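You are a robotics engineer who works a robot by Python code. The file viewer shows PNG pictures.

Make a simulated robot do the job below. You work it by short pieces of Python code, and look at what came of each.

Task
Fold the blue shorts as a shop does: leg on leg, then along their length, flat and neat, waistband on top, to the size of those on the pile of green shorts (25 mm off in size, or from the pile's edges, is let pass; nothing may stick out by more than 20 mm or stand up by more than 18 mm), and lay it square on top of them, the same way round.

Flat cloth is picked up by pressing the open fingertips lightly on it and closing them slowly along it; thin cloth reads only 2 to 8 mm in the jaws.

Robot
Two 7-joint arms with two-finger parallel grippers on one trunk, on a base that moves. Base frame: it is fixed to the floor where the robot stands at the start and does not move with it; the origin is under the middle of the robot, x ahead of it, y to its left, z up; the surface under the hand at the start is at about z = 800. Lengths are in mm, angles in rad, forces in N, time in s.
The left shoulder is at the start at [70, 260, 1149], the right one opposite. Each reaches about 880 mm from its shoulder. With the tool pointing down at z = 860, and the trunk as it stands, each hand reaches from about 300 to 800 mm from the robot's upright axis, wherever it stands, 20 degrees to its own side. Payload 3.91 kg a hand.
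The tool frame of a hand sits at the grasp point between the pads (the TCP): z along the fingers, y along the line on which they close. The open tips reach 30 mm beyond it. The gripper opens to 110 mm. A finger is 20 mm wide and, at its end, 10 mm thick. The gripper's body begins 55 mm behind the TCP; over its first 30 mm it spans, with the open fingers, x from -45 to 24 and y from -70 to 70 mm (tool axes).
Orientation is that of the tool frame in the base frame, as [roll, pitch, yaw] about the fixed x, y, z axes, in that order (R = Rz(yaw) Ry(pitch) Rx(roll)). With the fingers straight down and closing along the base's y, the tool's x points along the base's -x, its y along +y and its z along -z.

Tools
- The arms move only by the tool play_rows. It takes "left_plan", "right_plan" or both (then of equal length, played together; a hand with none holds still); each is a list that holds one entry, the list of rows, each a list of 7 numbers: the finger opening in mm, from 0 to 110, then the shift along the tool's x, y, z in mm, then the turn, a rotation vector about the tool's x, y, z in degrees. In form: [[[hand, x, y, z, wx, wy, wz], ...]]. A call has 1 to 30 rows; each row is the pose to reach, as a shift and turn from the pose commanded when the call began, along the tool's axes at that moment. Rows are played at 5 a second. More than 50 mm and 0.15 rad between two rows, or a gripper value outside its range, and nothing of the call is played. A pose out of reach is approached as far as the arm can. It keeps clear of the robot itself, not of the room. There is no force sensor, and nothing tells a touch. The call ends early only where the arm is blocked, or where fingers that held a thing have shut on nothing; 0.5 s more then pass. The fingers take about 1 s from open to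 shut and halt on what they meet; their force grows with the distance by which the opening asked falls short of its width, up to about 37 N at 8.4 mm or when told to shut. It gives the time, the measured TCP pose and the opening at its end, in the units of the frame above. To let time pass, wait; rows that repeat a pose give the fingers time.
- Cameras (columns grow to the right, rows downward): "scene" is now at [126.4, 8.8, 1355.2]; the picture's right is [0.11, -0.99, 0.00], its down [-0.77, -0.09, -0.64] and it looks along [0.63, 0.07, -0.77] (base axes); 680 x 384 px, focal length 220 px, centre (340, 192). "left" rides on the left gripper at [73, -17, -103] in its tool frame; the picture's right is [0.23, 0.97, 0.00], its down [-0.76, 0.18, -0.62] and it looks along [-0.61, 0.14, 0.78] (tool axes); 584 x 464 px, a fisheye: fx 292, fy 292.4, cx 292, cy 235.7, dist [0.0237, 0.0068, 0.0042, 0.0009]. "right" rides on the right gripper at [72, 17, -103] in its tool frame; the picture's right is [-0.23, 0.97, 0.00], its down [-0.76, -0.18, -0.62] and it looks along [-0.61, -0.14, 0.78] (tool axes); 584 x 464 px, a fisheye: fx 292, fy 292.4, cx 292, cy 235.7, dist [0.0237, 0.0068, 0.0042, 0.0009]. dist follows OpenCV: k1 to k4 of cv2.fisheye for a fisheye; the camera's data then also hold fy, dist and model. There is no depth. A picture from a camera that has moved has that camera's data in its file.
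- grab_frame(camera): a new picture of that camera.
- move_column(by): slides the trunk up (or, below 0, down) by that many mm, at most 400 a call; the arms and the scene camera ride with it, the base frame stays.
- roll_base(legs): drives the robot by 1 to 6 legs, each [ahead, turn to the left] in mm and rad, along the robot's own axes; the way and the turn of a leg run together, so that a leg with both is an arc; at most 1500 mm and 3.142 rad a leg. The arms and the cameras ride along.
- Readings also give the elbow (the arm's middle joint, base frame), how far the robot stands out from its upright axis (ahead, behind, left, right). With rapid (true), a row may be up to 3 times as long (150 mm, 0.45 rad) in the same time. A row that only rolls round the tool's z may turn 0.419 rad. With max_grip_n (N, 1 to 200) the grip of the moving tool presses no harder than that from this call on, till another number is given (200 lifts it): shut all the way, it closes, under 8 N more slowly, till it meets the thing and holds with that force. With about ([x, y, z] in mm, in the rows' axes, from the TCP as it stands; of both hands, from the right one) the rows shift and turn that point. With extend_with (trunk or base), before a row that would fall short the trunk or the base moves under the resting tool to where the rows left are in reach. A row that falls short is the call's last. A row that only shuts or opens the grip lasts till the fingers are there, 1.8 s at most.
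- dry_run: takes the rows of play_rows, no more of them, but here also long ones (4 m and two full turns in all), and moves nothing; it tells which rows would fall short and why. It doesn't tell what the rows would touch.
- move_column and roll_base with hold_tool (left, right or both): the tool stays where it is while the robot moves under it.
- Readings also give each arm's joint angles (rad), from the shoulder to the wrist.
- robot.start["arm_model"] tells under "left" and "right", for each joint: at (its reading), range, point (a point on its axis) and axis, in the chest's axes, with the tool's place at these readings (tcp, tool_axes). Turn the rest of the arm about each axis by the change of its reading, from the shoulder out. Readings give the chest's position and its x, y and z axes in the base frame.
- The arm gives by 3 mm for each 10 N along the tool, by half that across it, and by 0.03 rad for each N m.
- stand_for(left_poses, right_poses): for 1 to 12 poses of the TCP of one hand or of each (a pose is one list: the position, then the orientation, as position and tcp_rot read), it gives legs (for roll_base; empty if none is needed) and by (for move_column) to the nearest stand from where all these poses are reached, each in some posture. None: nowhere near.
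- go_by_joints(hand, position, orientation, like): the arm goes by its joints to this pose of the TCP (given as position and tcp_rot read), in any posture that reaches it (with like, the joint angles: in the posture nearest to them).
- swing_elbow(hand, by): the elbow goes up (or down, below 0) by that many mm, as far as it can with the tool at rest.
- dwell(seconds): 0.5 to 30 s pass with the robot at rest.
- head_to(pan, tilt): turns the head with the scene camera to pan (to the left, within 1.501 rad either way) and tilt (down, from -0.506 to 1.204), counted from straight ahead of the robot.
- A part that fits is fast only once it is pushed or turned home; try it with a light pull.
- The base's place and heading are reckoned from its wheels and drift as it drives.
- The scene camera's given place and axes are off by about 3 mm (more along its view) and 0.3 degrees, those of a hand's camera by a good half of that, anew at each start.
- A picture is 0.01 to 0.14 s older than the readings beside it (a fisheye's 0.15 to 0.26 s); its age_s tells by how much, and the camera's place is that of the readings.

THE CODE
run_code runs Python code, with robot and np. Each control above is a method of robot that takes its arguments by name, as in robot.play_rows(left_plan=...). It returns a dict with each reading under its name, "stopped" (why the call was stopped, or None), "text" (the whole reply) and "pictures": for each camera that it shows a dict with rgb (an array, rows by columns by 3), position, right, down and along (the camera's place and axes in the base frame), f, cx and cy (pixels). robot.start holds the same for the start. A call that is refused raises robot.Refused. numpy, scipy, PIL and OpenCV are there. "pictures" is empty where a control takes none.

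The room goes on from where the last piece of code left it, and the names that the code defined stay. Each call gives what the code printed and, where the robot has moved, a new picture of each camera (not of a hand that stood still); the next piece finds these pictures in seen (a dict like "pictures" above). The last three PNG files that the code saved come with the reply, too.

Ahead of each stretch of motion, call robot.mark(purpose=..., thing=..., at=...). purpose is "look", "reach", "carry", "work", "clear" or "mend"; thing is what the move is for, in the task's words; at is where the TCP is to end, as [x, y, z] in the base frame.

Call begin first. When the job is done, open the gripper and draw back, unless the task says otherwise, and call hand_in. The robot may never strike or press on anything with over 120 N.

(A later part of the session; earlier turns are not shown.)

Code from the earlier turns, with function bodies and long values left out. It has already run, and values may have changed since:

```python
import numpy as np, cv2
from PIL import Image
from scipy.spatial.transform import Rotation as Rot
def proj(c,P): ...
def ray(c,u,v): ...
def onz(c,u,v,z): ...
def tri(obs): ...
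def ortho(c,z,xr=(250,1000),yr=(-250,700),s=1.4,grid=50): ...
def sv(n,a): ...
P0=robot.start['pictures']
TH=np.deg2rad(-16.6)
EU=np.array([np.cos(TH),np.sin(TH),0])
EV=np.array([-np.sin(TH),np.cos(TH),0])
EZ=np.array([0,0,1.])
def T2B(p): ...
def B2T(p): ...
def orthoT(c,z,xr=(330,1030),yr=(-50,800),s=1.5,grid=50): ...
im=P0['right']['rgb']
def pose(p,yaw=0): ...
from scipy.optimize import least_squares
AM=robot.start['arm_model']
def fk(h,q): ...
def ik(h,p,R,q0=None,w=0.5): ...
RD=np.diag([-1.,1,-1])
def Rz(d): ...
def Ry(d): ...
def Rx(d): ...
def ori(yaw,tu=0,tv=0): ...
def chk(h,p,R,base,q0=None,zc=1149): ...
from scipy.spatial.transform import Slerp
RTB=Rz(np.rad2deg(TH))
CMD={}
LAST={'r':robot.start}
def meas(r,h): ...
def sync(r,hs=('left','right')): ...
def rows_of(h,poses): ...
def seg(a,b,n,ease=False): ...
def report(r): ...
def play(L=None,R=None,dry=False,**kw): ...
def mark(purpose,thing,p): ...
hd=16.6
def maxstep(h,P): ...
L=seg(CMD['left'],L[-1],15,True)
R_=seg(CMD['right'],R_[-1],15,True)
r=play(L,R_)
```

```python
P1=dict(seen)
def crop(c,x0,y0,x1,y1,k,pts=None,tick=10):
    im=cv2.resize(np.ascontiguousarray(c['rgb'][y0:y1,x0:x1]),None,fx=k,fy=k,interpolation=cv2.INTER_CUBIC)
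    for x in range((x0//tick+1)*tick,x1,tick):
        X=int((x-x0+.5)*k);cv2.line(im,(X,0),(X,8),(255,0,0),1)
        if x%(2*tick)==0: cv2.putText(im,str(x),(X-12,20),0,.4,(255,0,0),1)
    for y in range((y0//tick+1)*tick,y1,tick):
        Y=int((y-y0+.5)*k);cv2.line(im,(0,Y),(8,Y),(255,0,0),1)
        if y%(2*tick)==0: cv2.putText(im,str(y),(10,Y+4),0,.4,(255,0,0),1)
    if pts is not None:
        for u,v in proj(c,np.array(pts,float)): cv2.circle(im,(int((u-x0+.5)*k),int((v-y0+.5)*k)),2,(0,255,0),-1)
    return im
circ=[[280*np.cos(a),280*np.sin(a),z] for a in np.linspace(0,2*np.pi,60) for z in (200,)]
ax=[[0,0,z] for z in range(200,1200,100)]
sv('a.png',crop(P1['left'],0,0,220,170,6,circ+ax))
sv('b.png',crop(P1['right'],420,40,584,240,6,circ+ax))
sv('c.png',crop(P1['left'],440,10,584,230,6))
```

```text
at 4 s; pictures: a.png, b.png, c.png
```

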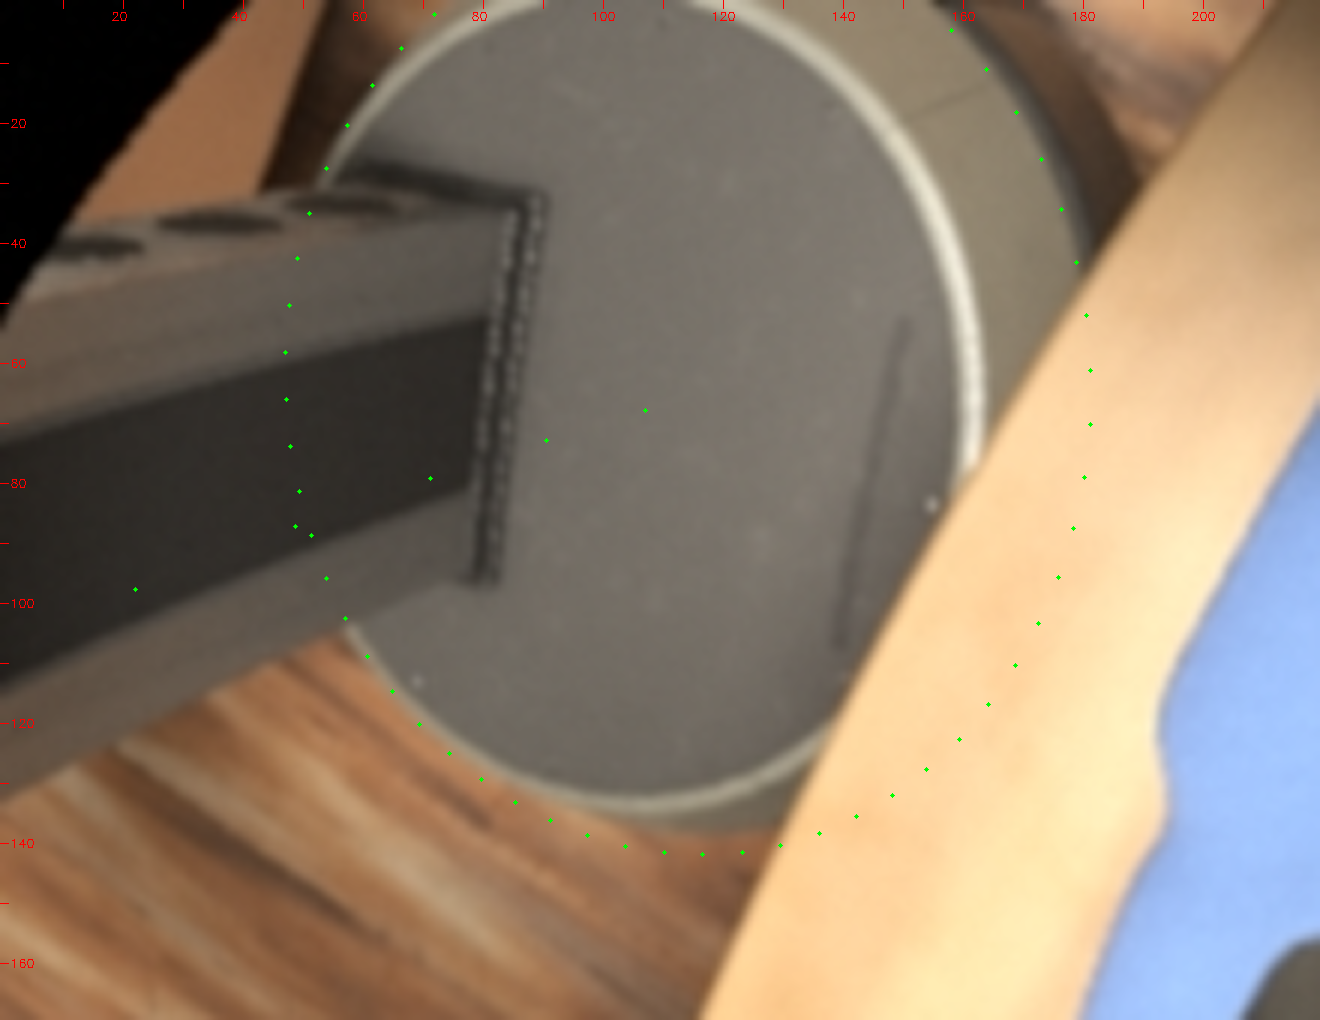

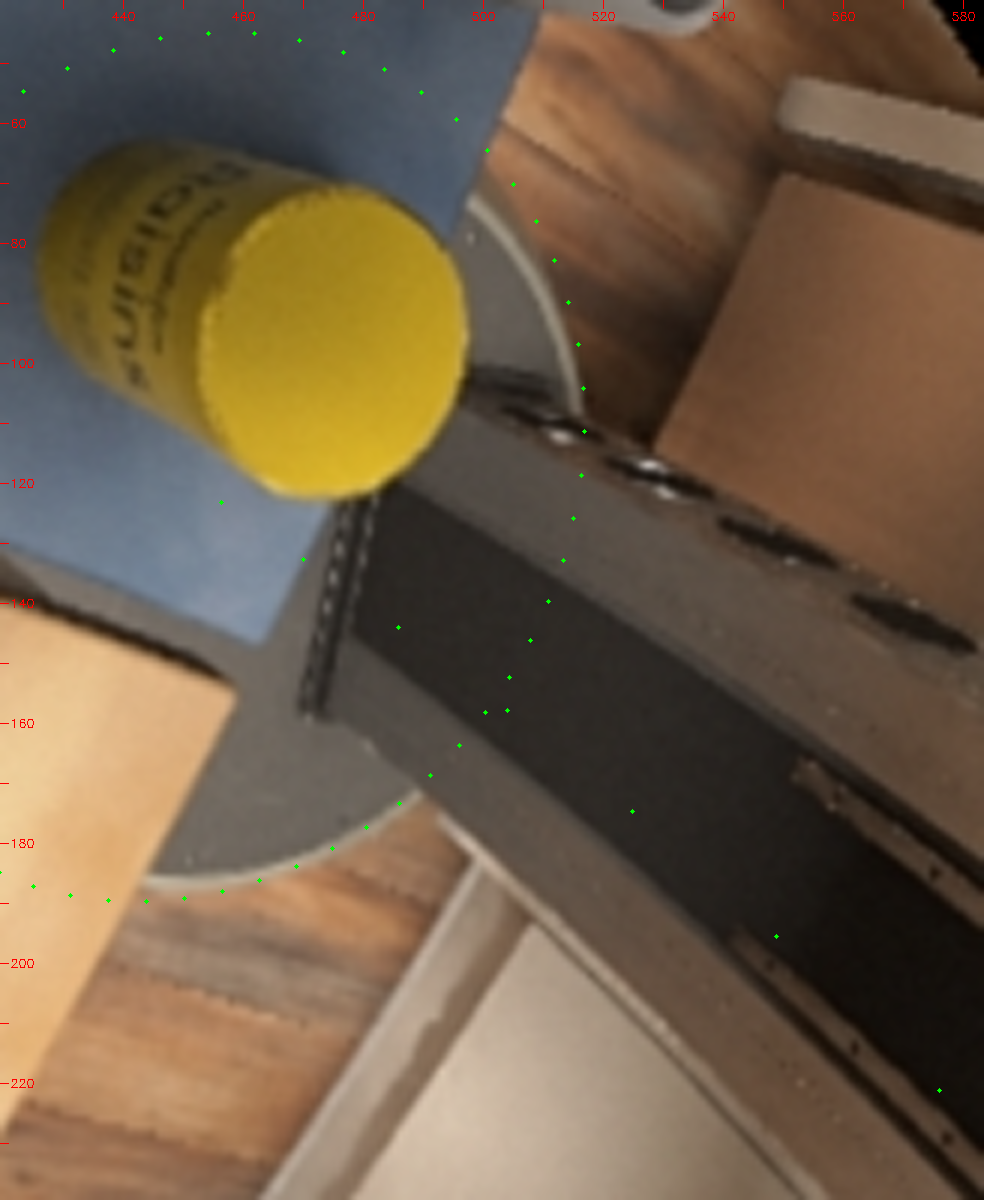

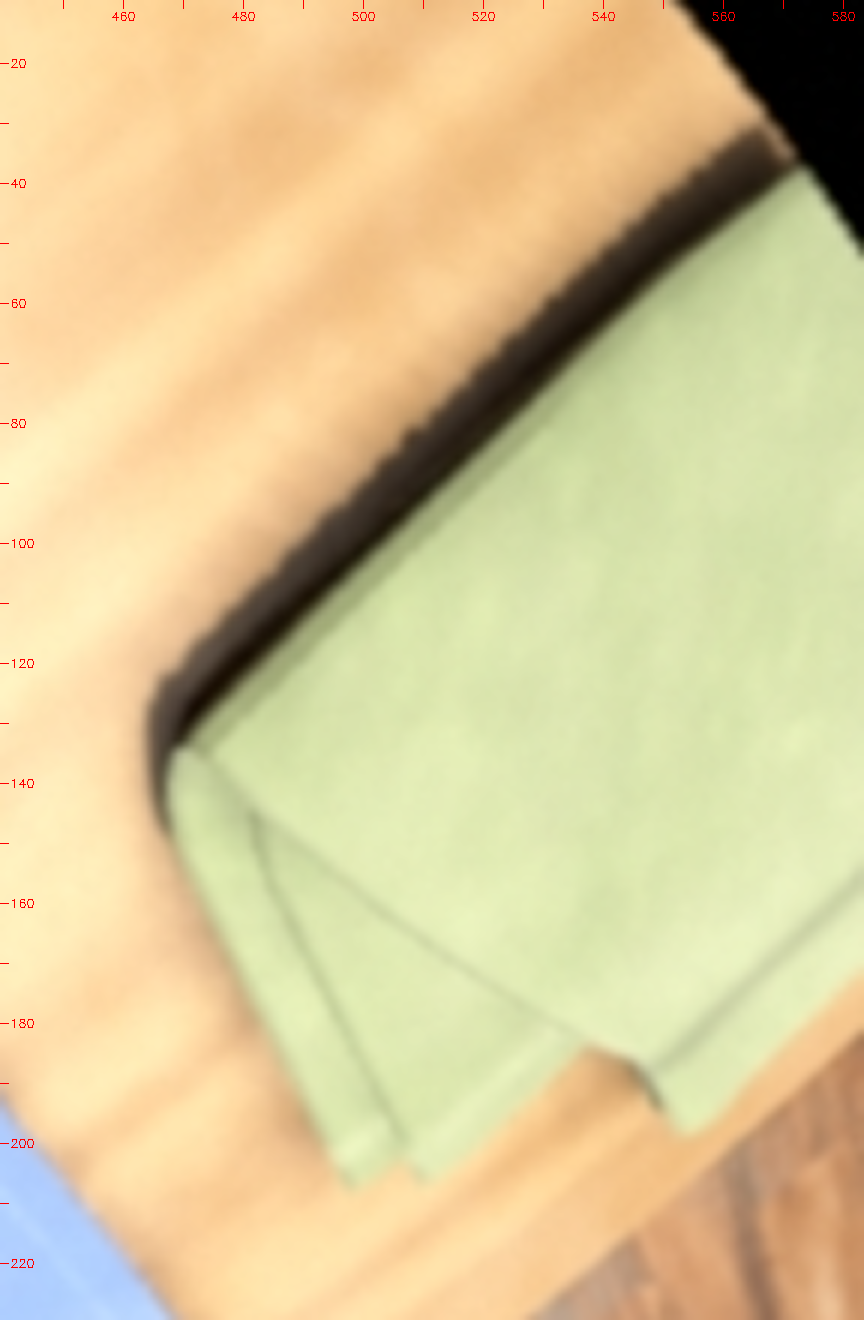

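```python
np.set_printoptions(precision=1,suppress=True)
print('col foot left corner',tri([(P1['left'],90,31),(P1['right'],469,158)]))
for z in (250,280):print(onz(P1['left'],82,97,z),onz(P1['left'],90,31,z),onz(P1['left'],56,26,z))
# table legs' feet in the scene picture
for uv in [(258,265),(366,317),(378,322)]: print('foot',B2T(onz(P1['scene'],*uv,0)))
sv('a.png',crop(P1['scene'],235,90,335,150,12))
sv('b.png',orthoT(P1['left'],830,(650,1000),(420,800),2.5))
sv('c.png',orthoT(P1['scene'],830,(650,1000),(420,800),2.5))
```

```text
col foot left corner (array([-65.9, 120.1, 238.3]), [array([0.8, 0.1]), array([0.7, 0.2])])
[ -59.3 -108.7  250. ] [-61.1 121.8 250. ] [-208.6  117.6  250. ]
[-38.3 -96.  280. ] [-40.1 126.8 280. ] [-182.7  122.7  280. ]
foot [399.  724.4  -0. ]
foot [392.4   7.8   0. ]
foot [395.3 -59.1   0. ]
at 4 s; pictures: a.png, b.png, c.png
```

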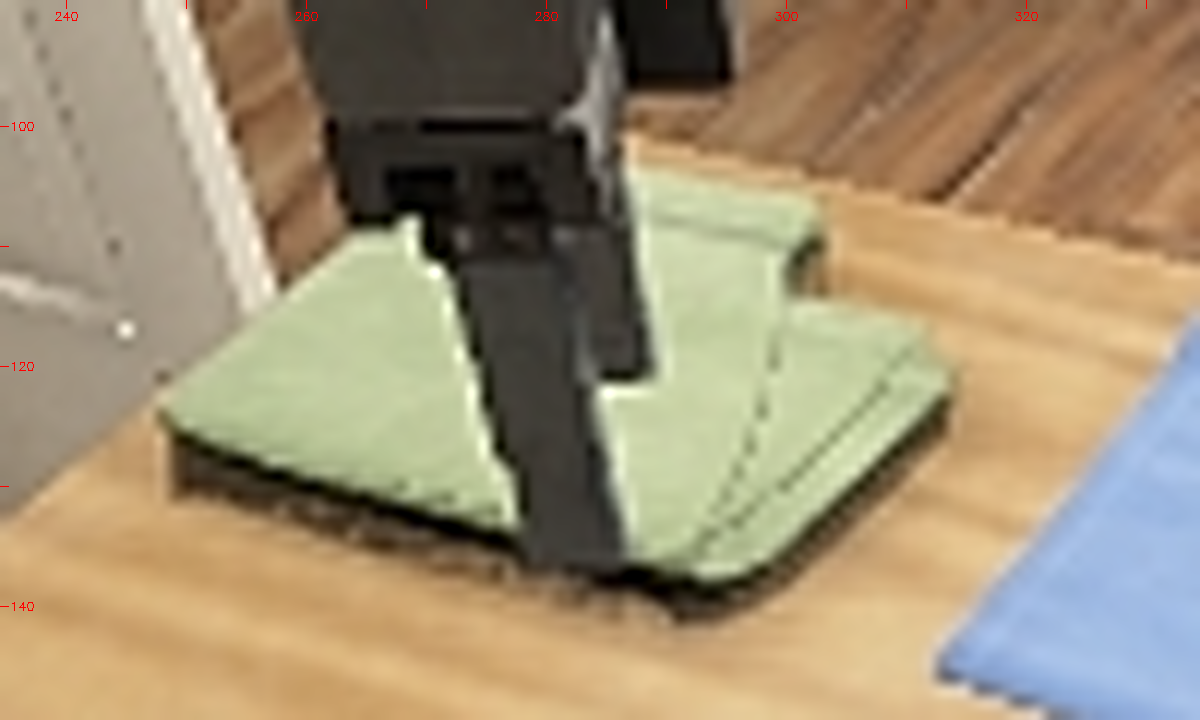

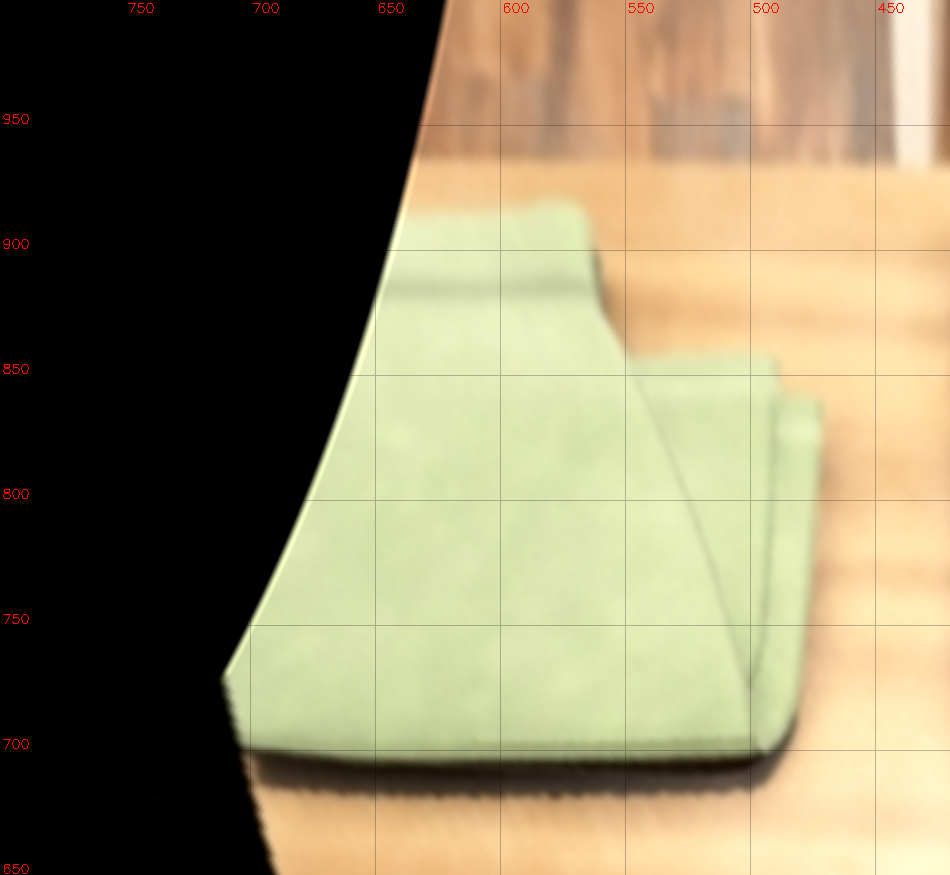

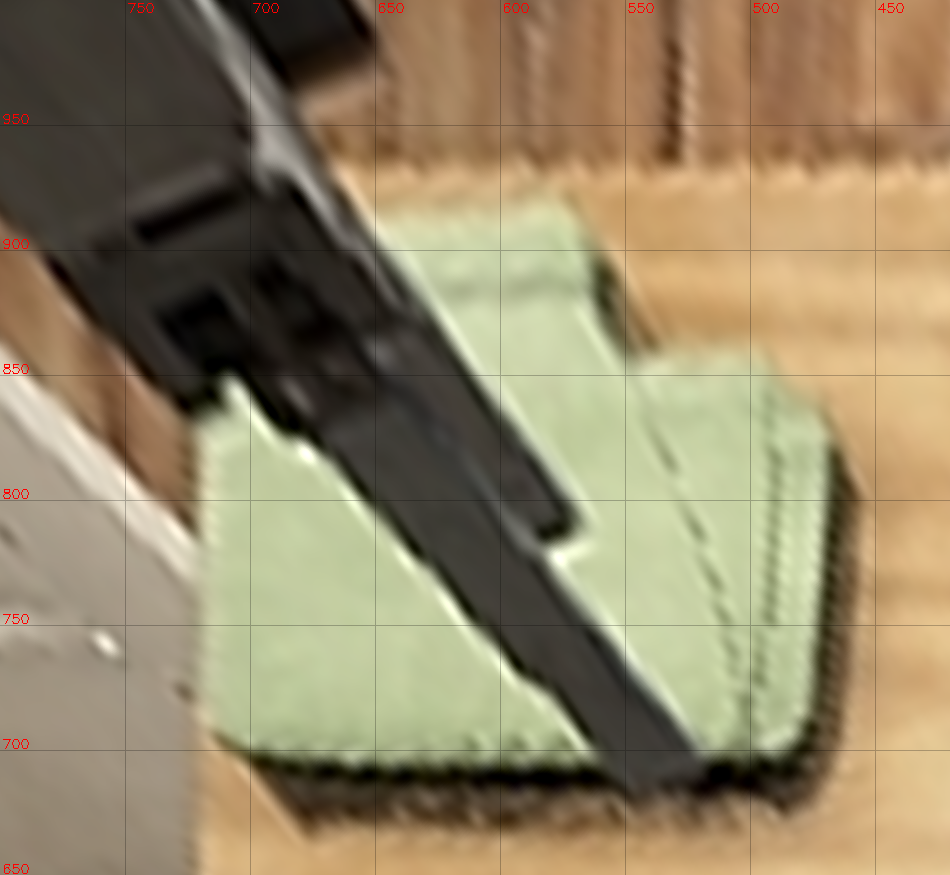

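```python
sv('a.png',orthoT(P1['right'],0,(-1300,700),(-900,1200),.55,100))
sv('b.png',orthoT(P1['left'],0,(-1300,700),(-900,1200),.55,100))
sv('c.png',orthoT(P1['scene'],0,(-100,1500),(-700,1800),.5,100))
```

```text
at 4 s; pictures: a.png, b.png, c.png
```

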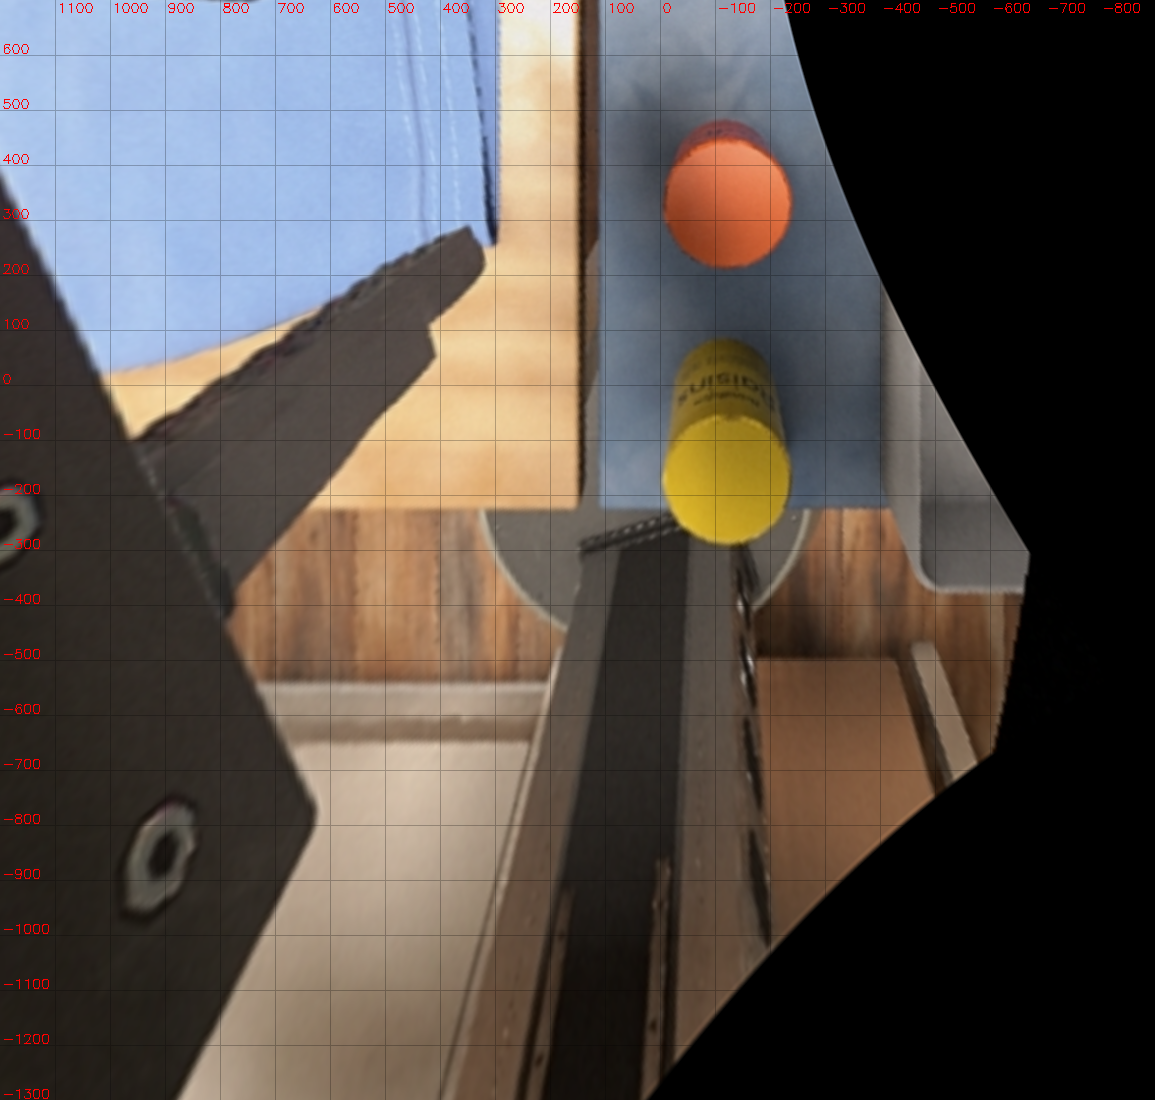

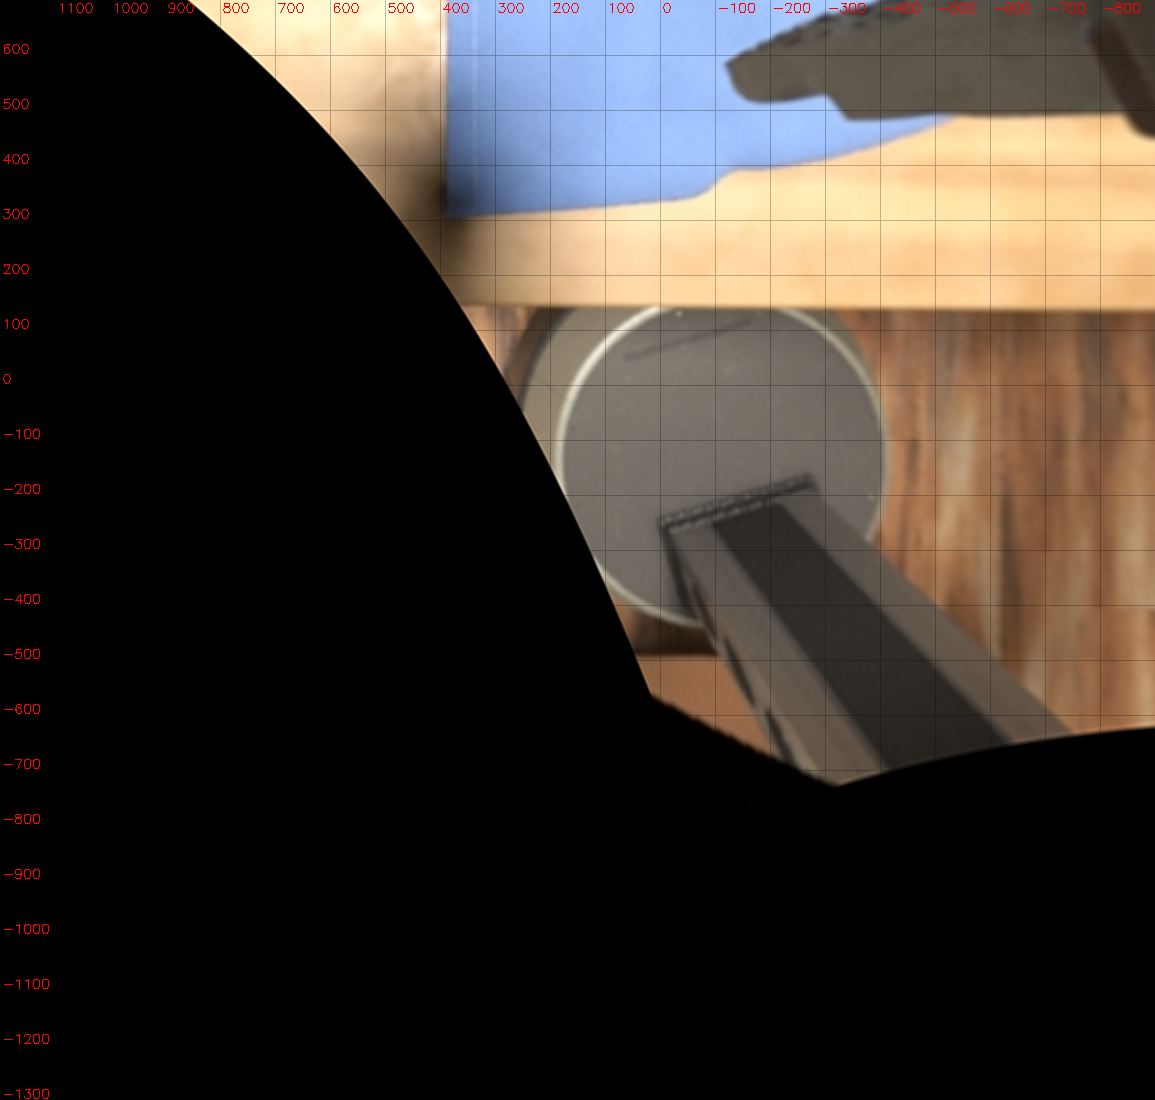

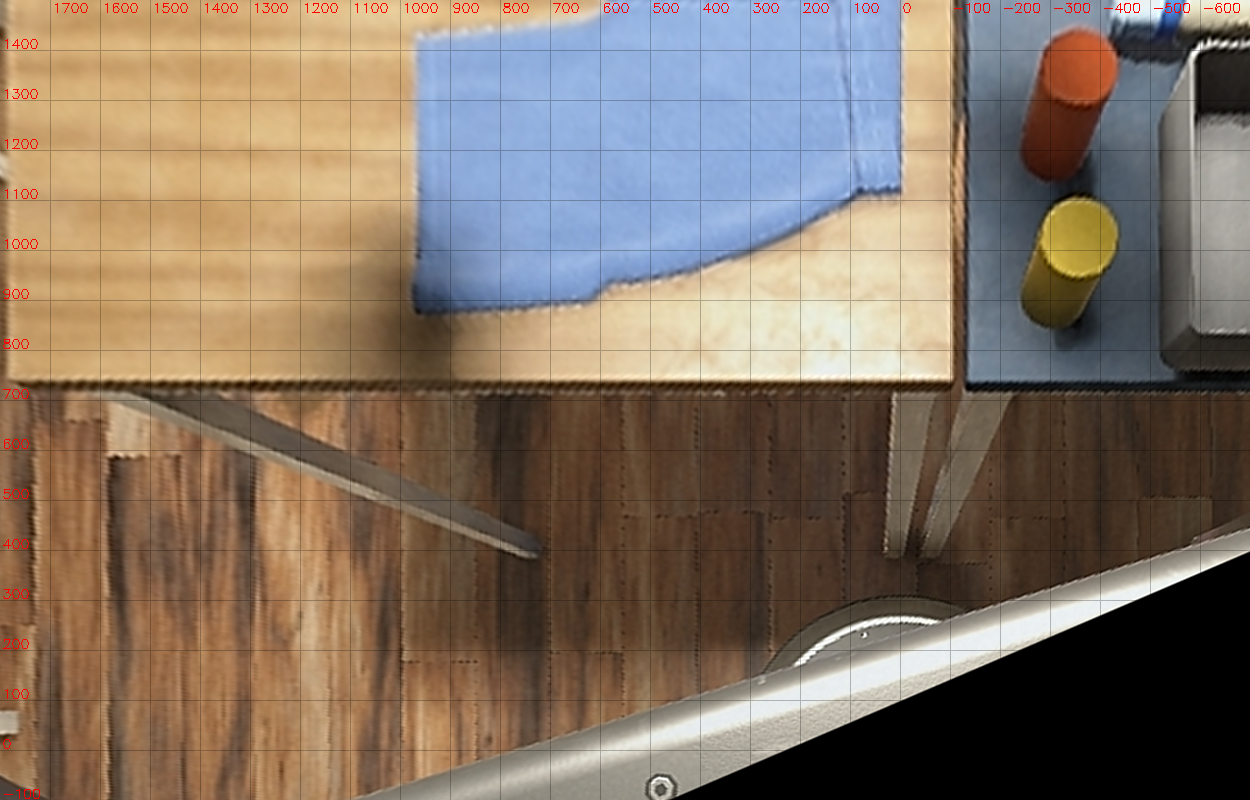

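```python
def basepose(r):
    b=r['robot x, y, heading'];p=B2T([b[0],b[1],0]);return np.array([p[0],p[1],np.rad2deg(b[2]-TH)])
mark('reach','blue shorts',[855,480,1050])
r=robot.roll_base(legs=[[0,np.deg2rad(68.6)],[140,0],[330,np.deg2rad(-90)]])
sync(r);LAST['r']=r;report(r);print(basepose(r))
```

```text
t 12.3 stopped None base [330.2, 251.0, -0.356] chest [328.8, 250.5, 1149.7]
left [ 855.2  500.4 1049.9] cmd [ 855.2  500.4 1049.9] angerr 0.0 gap 59.1 [2.203, 0.248, -2.279, 1.403, -1.152, 0.686, 1.253] elbow [ 646.  639. 1354.]
right [ 814.2   97.  1049.2] cmd [ 814.2   97.  1049.2] angerr 0.0 gap 59.1 [2.217, 0.269, -2.251, 1.482, -1.148, 0.658, 0.965] elbow [ 599.  -27. 1357.]
[244.7 334.9  -3.8]
at 12 s; pictures: scene, right, left
```

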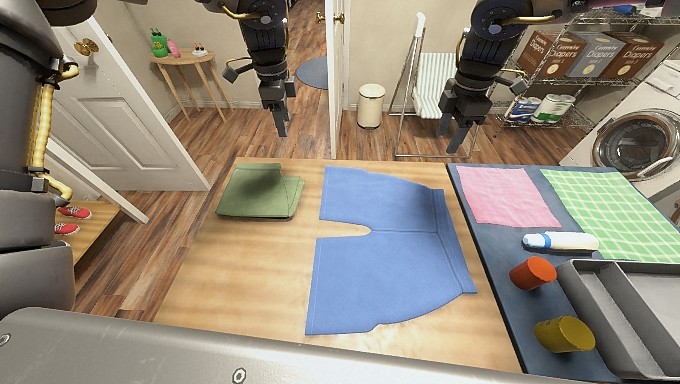

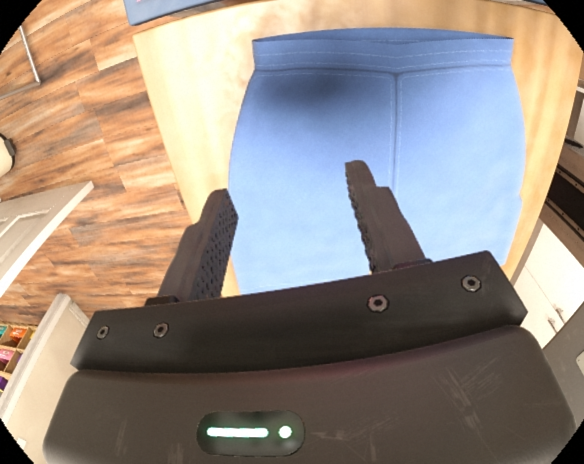

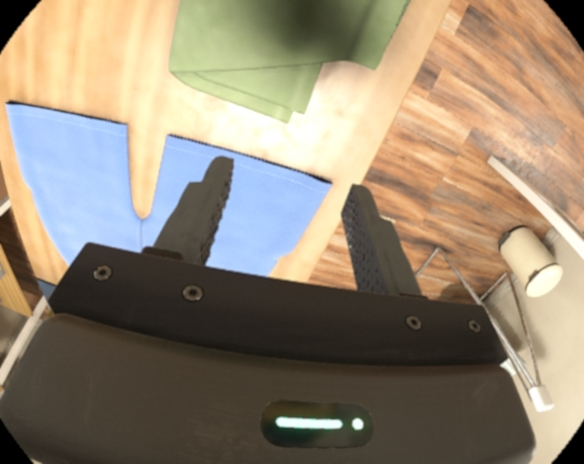

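```python
P2=dict(seen)
for k in ('scene','left','right'): sv(k+'_o.png',orthoT(P2[k],805))
```

```text
at 12 s; pictures: scene_o.png, left_o.png, right_o.png
```

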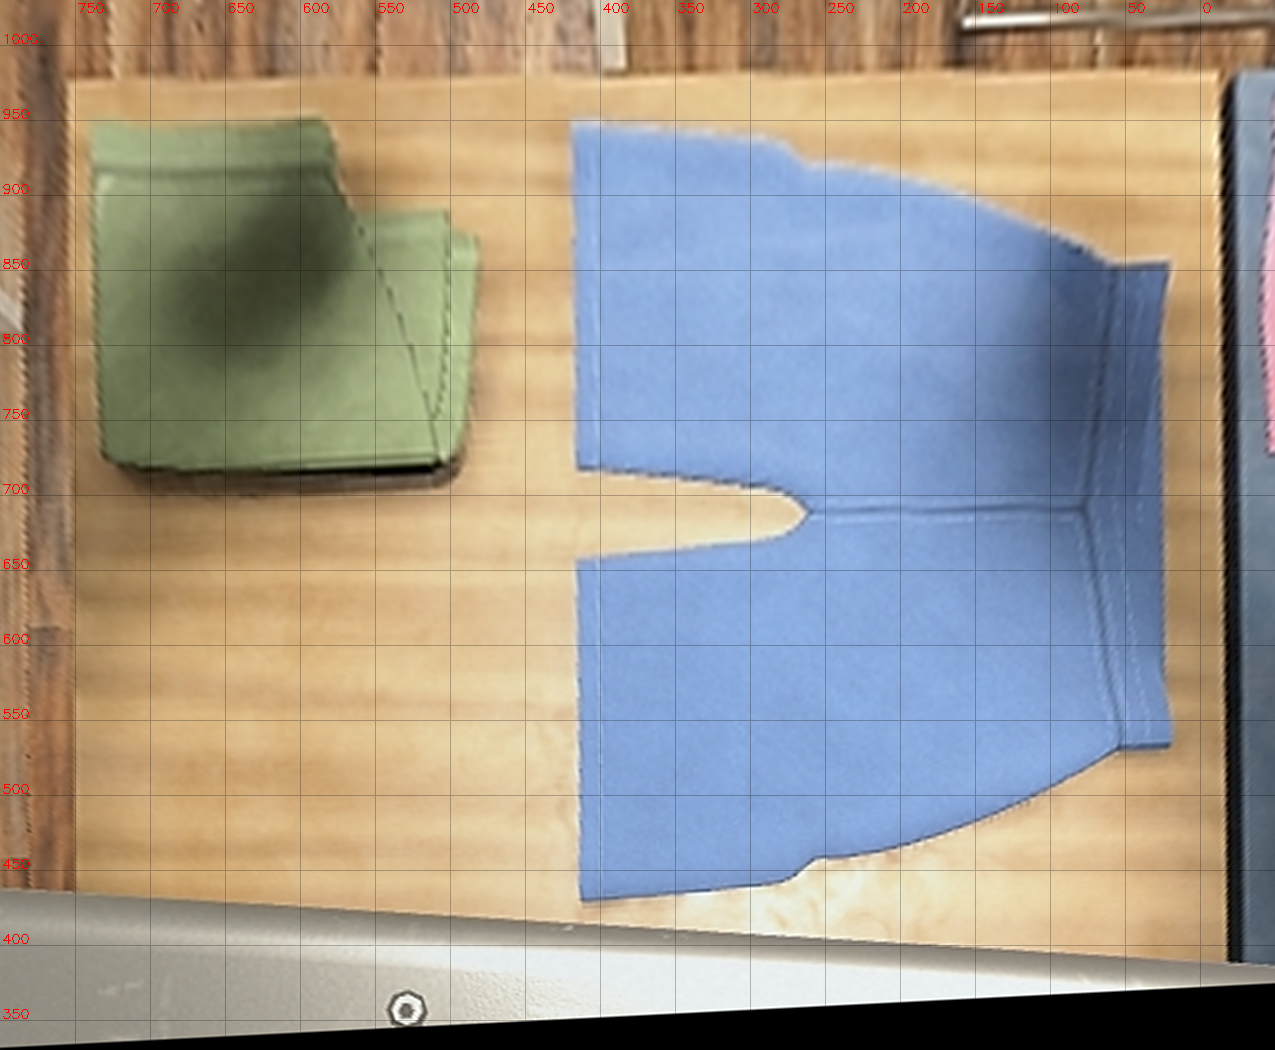

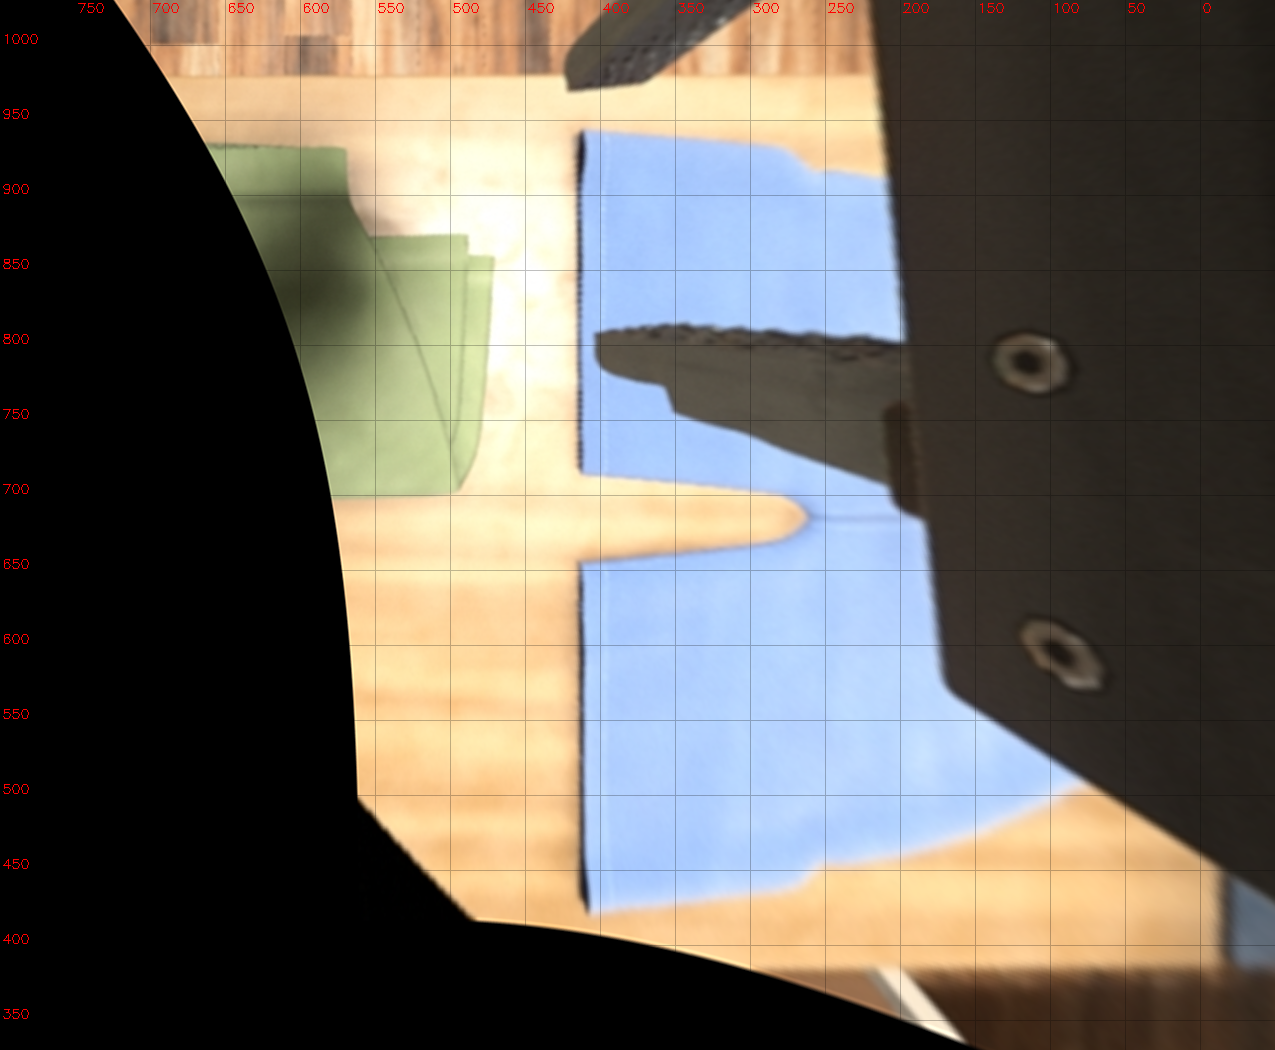

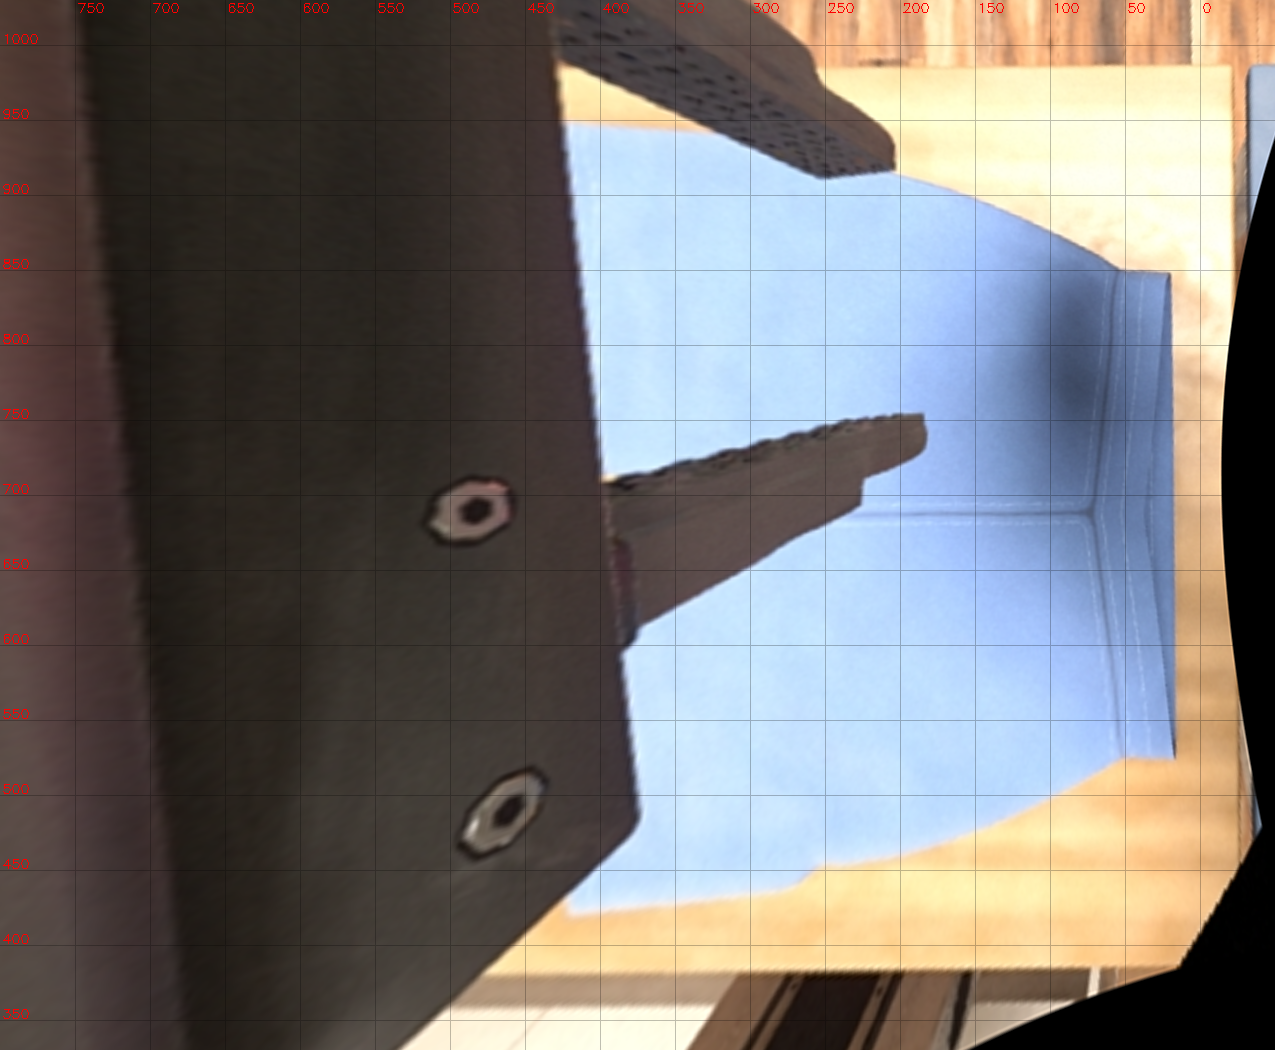

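```python
sv('a.png',crop(P2['scene'],205,150,385,250,8))
sv('b.png',crop(P2['left'],100,0,420,200,4))
sv('c.png',crop(P2['right'],230,10,540,110,4))
```

```text
at 12 s; pictures: a.png, b.png, c.png
```

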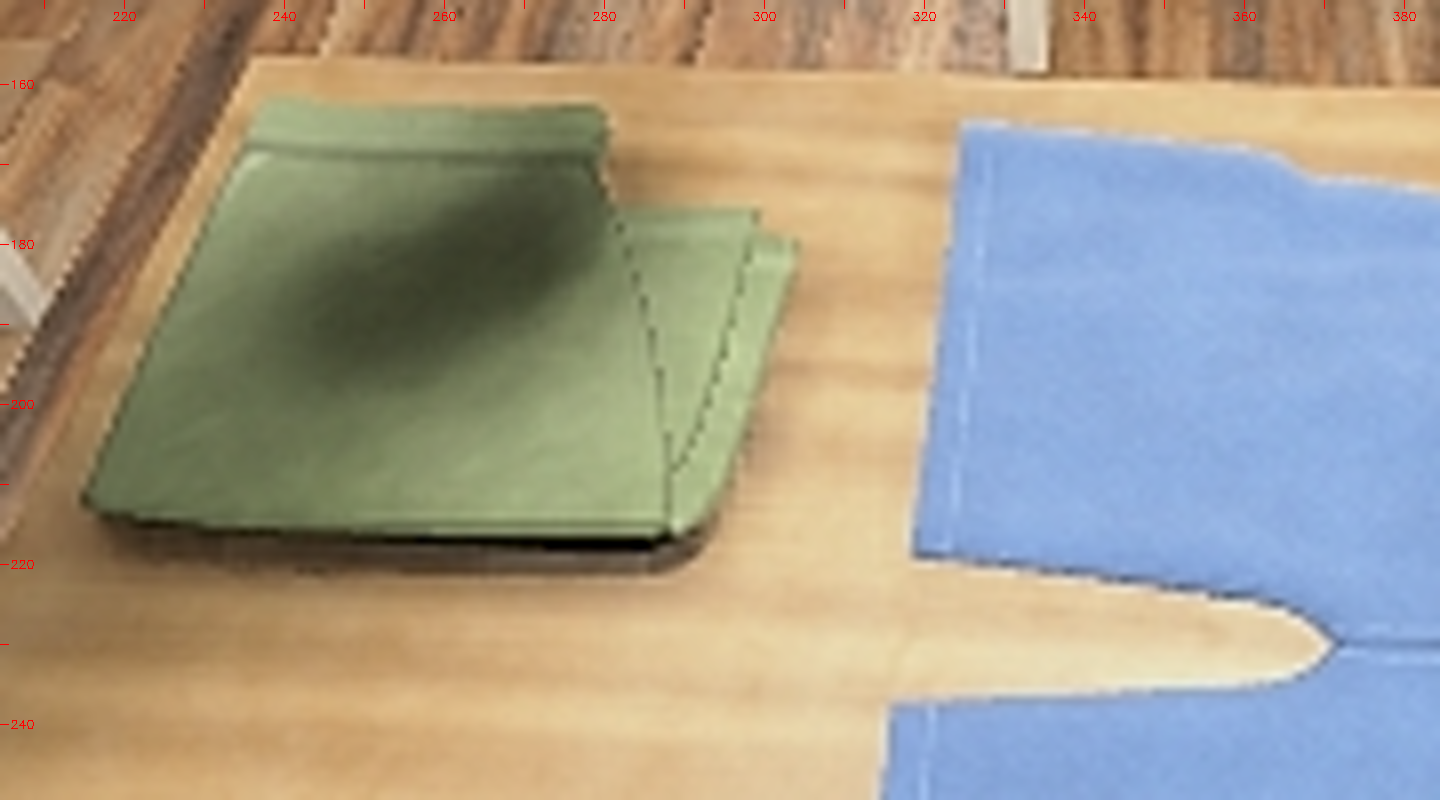

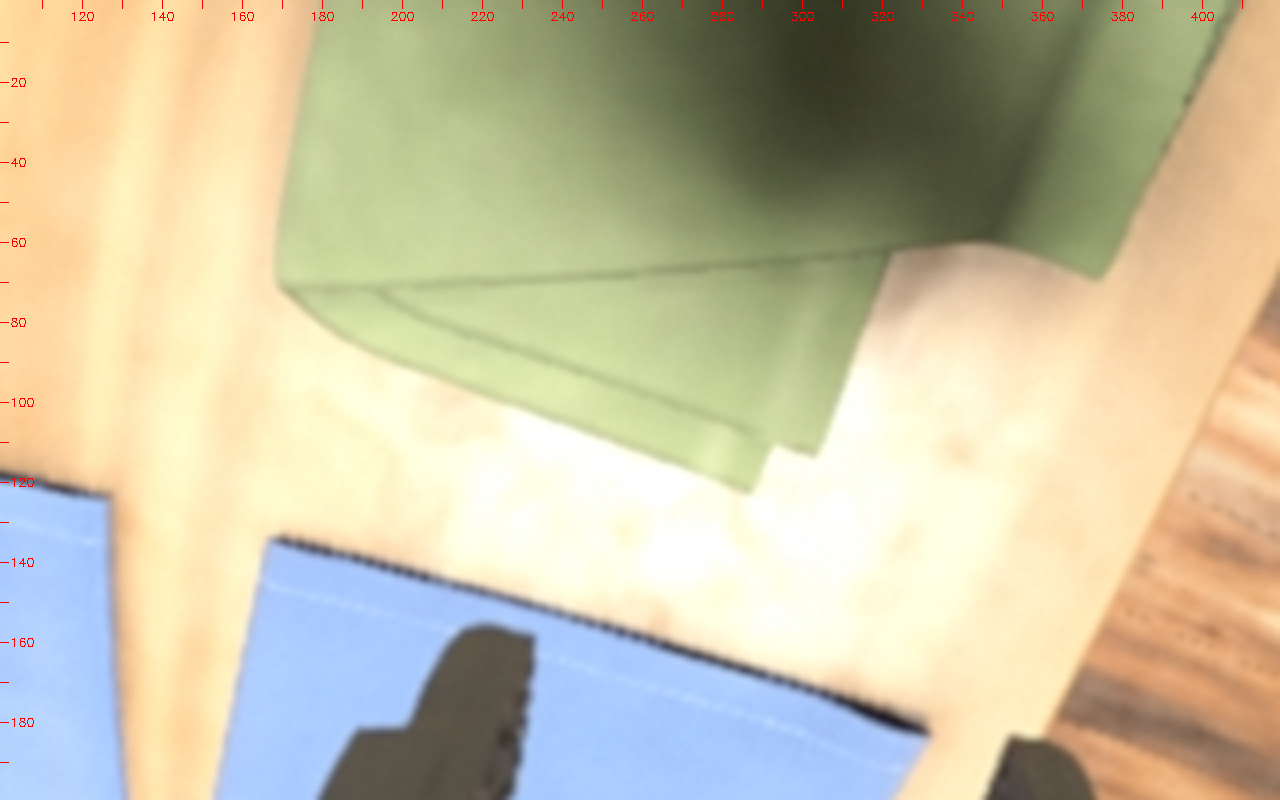

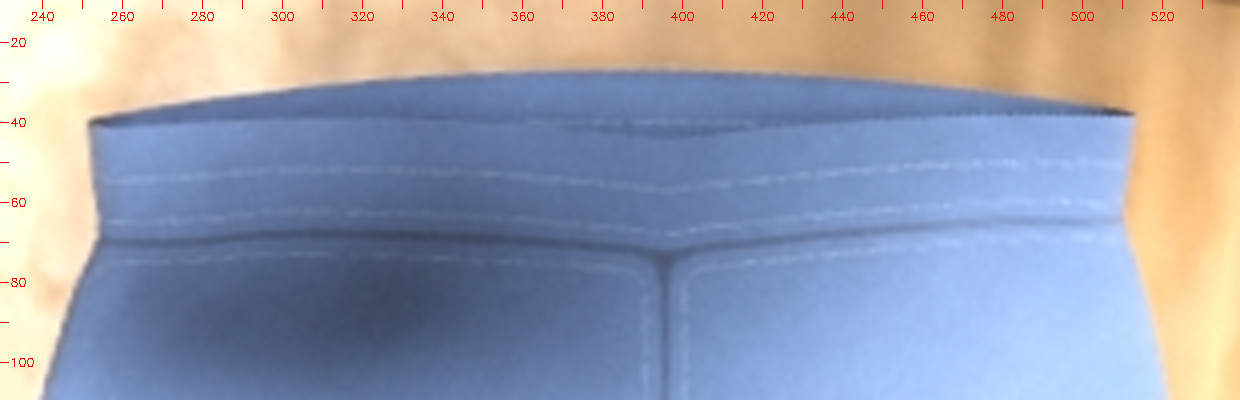

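```python
S,Lc,Rc=P2['scene'],P2['left'],P2['right']
def T(name,obs):
    P,e=tri(obs);print(name,B2T(P),e);return B2T(P)
T('pile waist right',[(S,280,162.3),(Lc,375,69.5)])
T('pile hem1',[(S,299.2,175.3),(Lc,303.5,113.5)])
T('pile hem2',[(S,304.2,179.3),(Lc,287,122.5)])
T('pile near right',[(S,288,216),(Lc,169,71)])
T('pile cross',[(S,281.5,175.8),(Lc,322,62)])
T('hem far outer',[(S,324.5,164.4),(Lc,332,183)])
T('hem far inner',[(S,318.5,218.7),(Lc,167,134)])
T('hem near inner',[(S,315.7,237.3),(Lc,127,123.5)])
T('crotch',[(S,371,230),(Lc,141.5,219)])
sv('a.png',crop(S,400,150,500,310,7))
sv('b.png',crop(Rc,110,0,260,80,8))
sv('c.png',crop(S,280,300,400,350,8))
```

```text
pile waist right [922.9 570.6 834. ] [array([ 0.1, -0. ]), array([-0. , -0.2])]
pile hem1 [870.3 495.  828.3] [array([ 0.2, -0.1]), array([-0.2, -0.7])]
pile hem2 [857.  477.2 823.8] [array([ 0.1, -0.1]), array([-0.1, -0.3])]
pile near right [710.6 500.1 826. ] [array([ 0.4, -0.1]), array([-0.3, -1. ])]
pile cross [869.3 555.6 823.3] [array([ 0.1, -0. ]), array([-0. , -0.3])]
hem far outer [939.  418.2 816.6] [array([ 0.1, -0.1]), array([-0.1, -0.4])]
hem far inner [716.1 415.2 809.2] [array([ 0., -0.]), array([-0. , -0.1])]
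hem near inner [656.5 416.  807.8] [array([ 0.1, -0.1]), array([-0.1, -0.3])]
crotch [686.9 263.1 807.4] [array([-0.1,  0.1]), array([0. , 0.1])]
at 12 s; pictures: a.png, b.png, c.png
```

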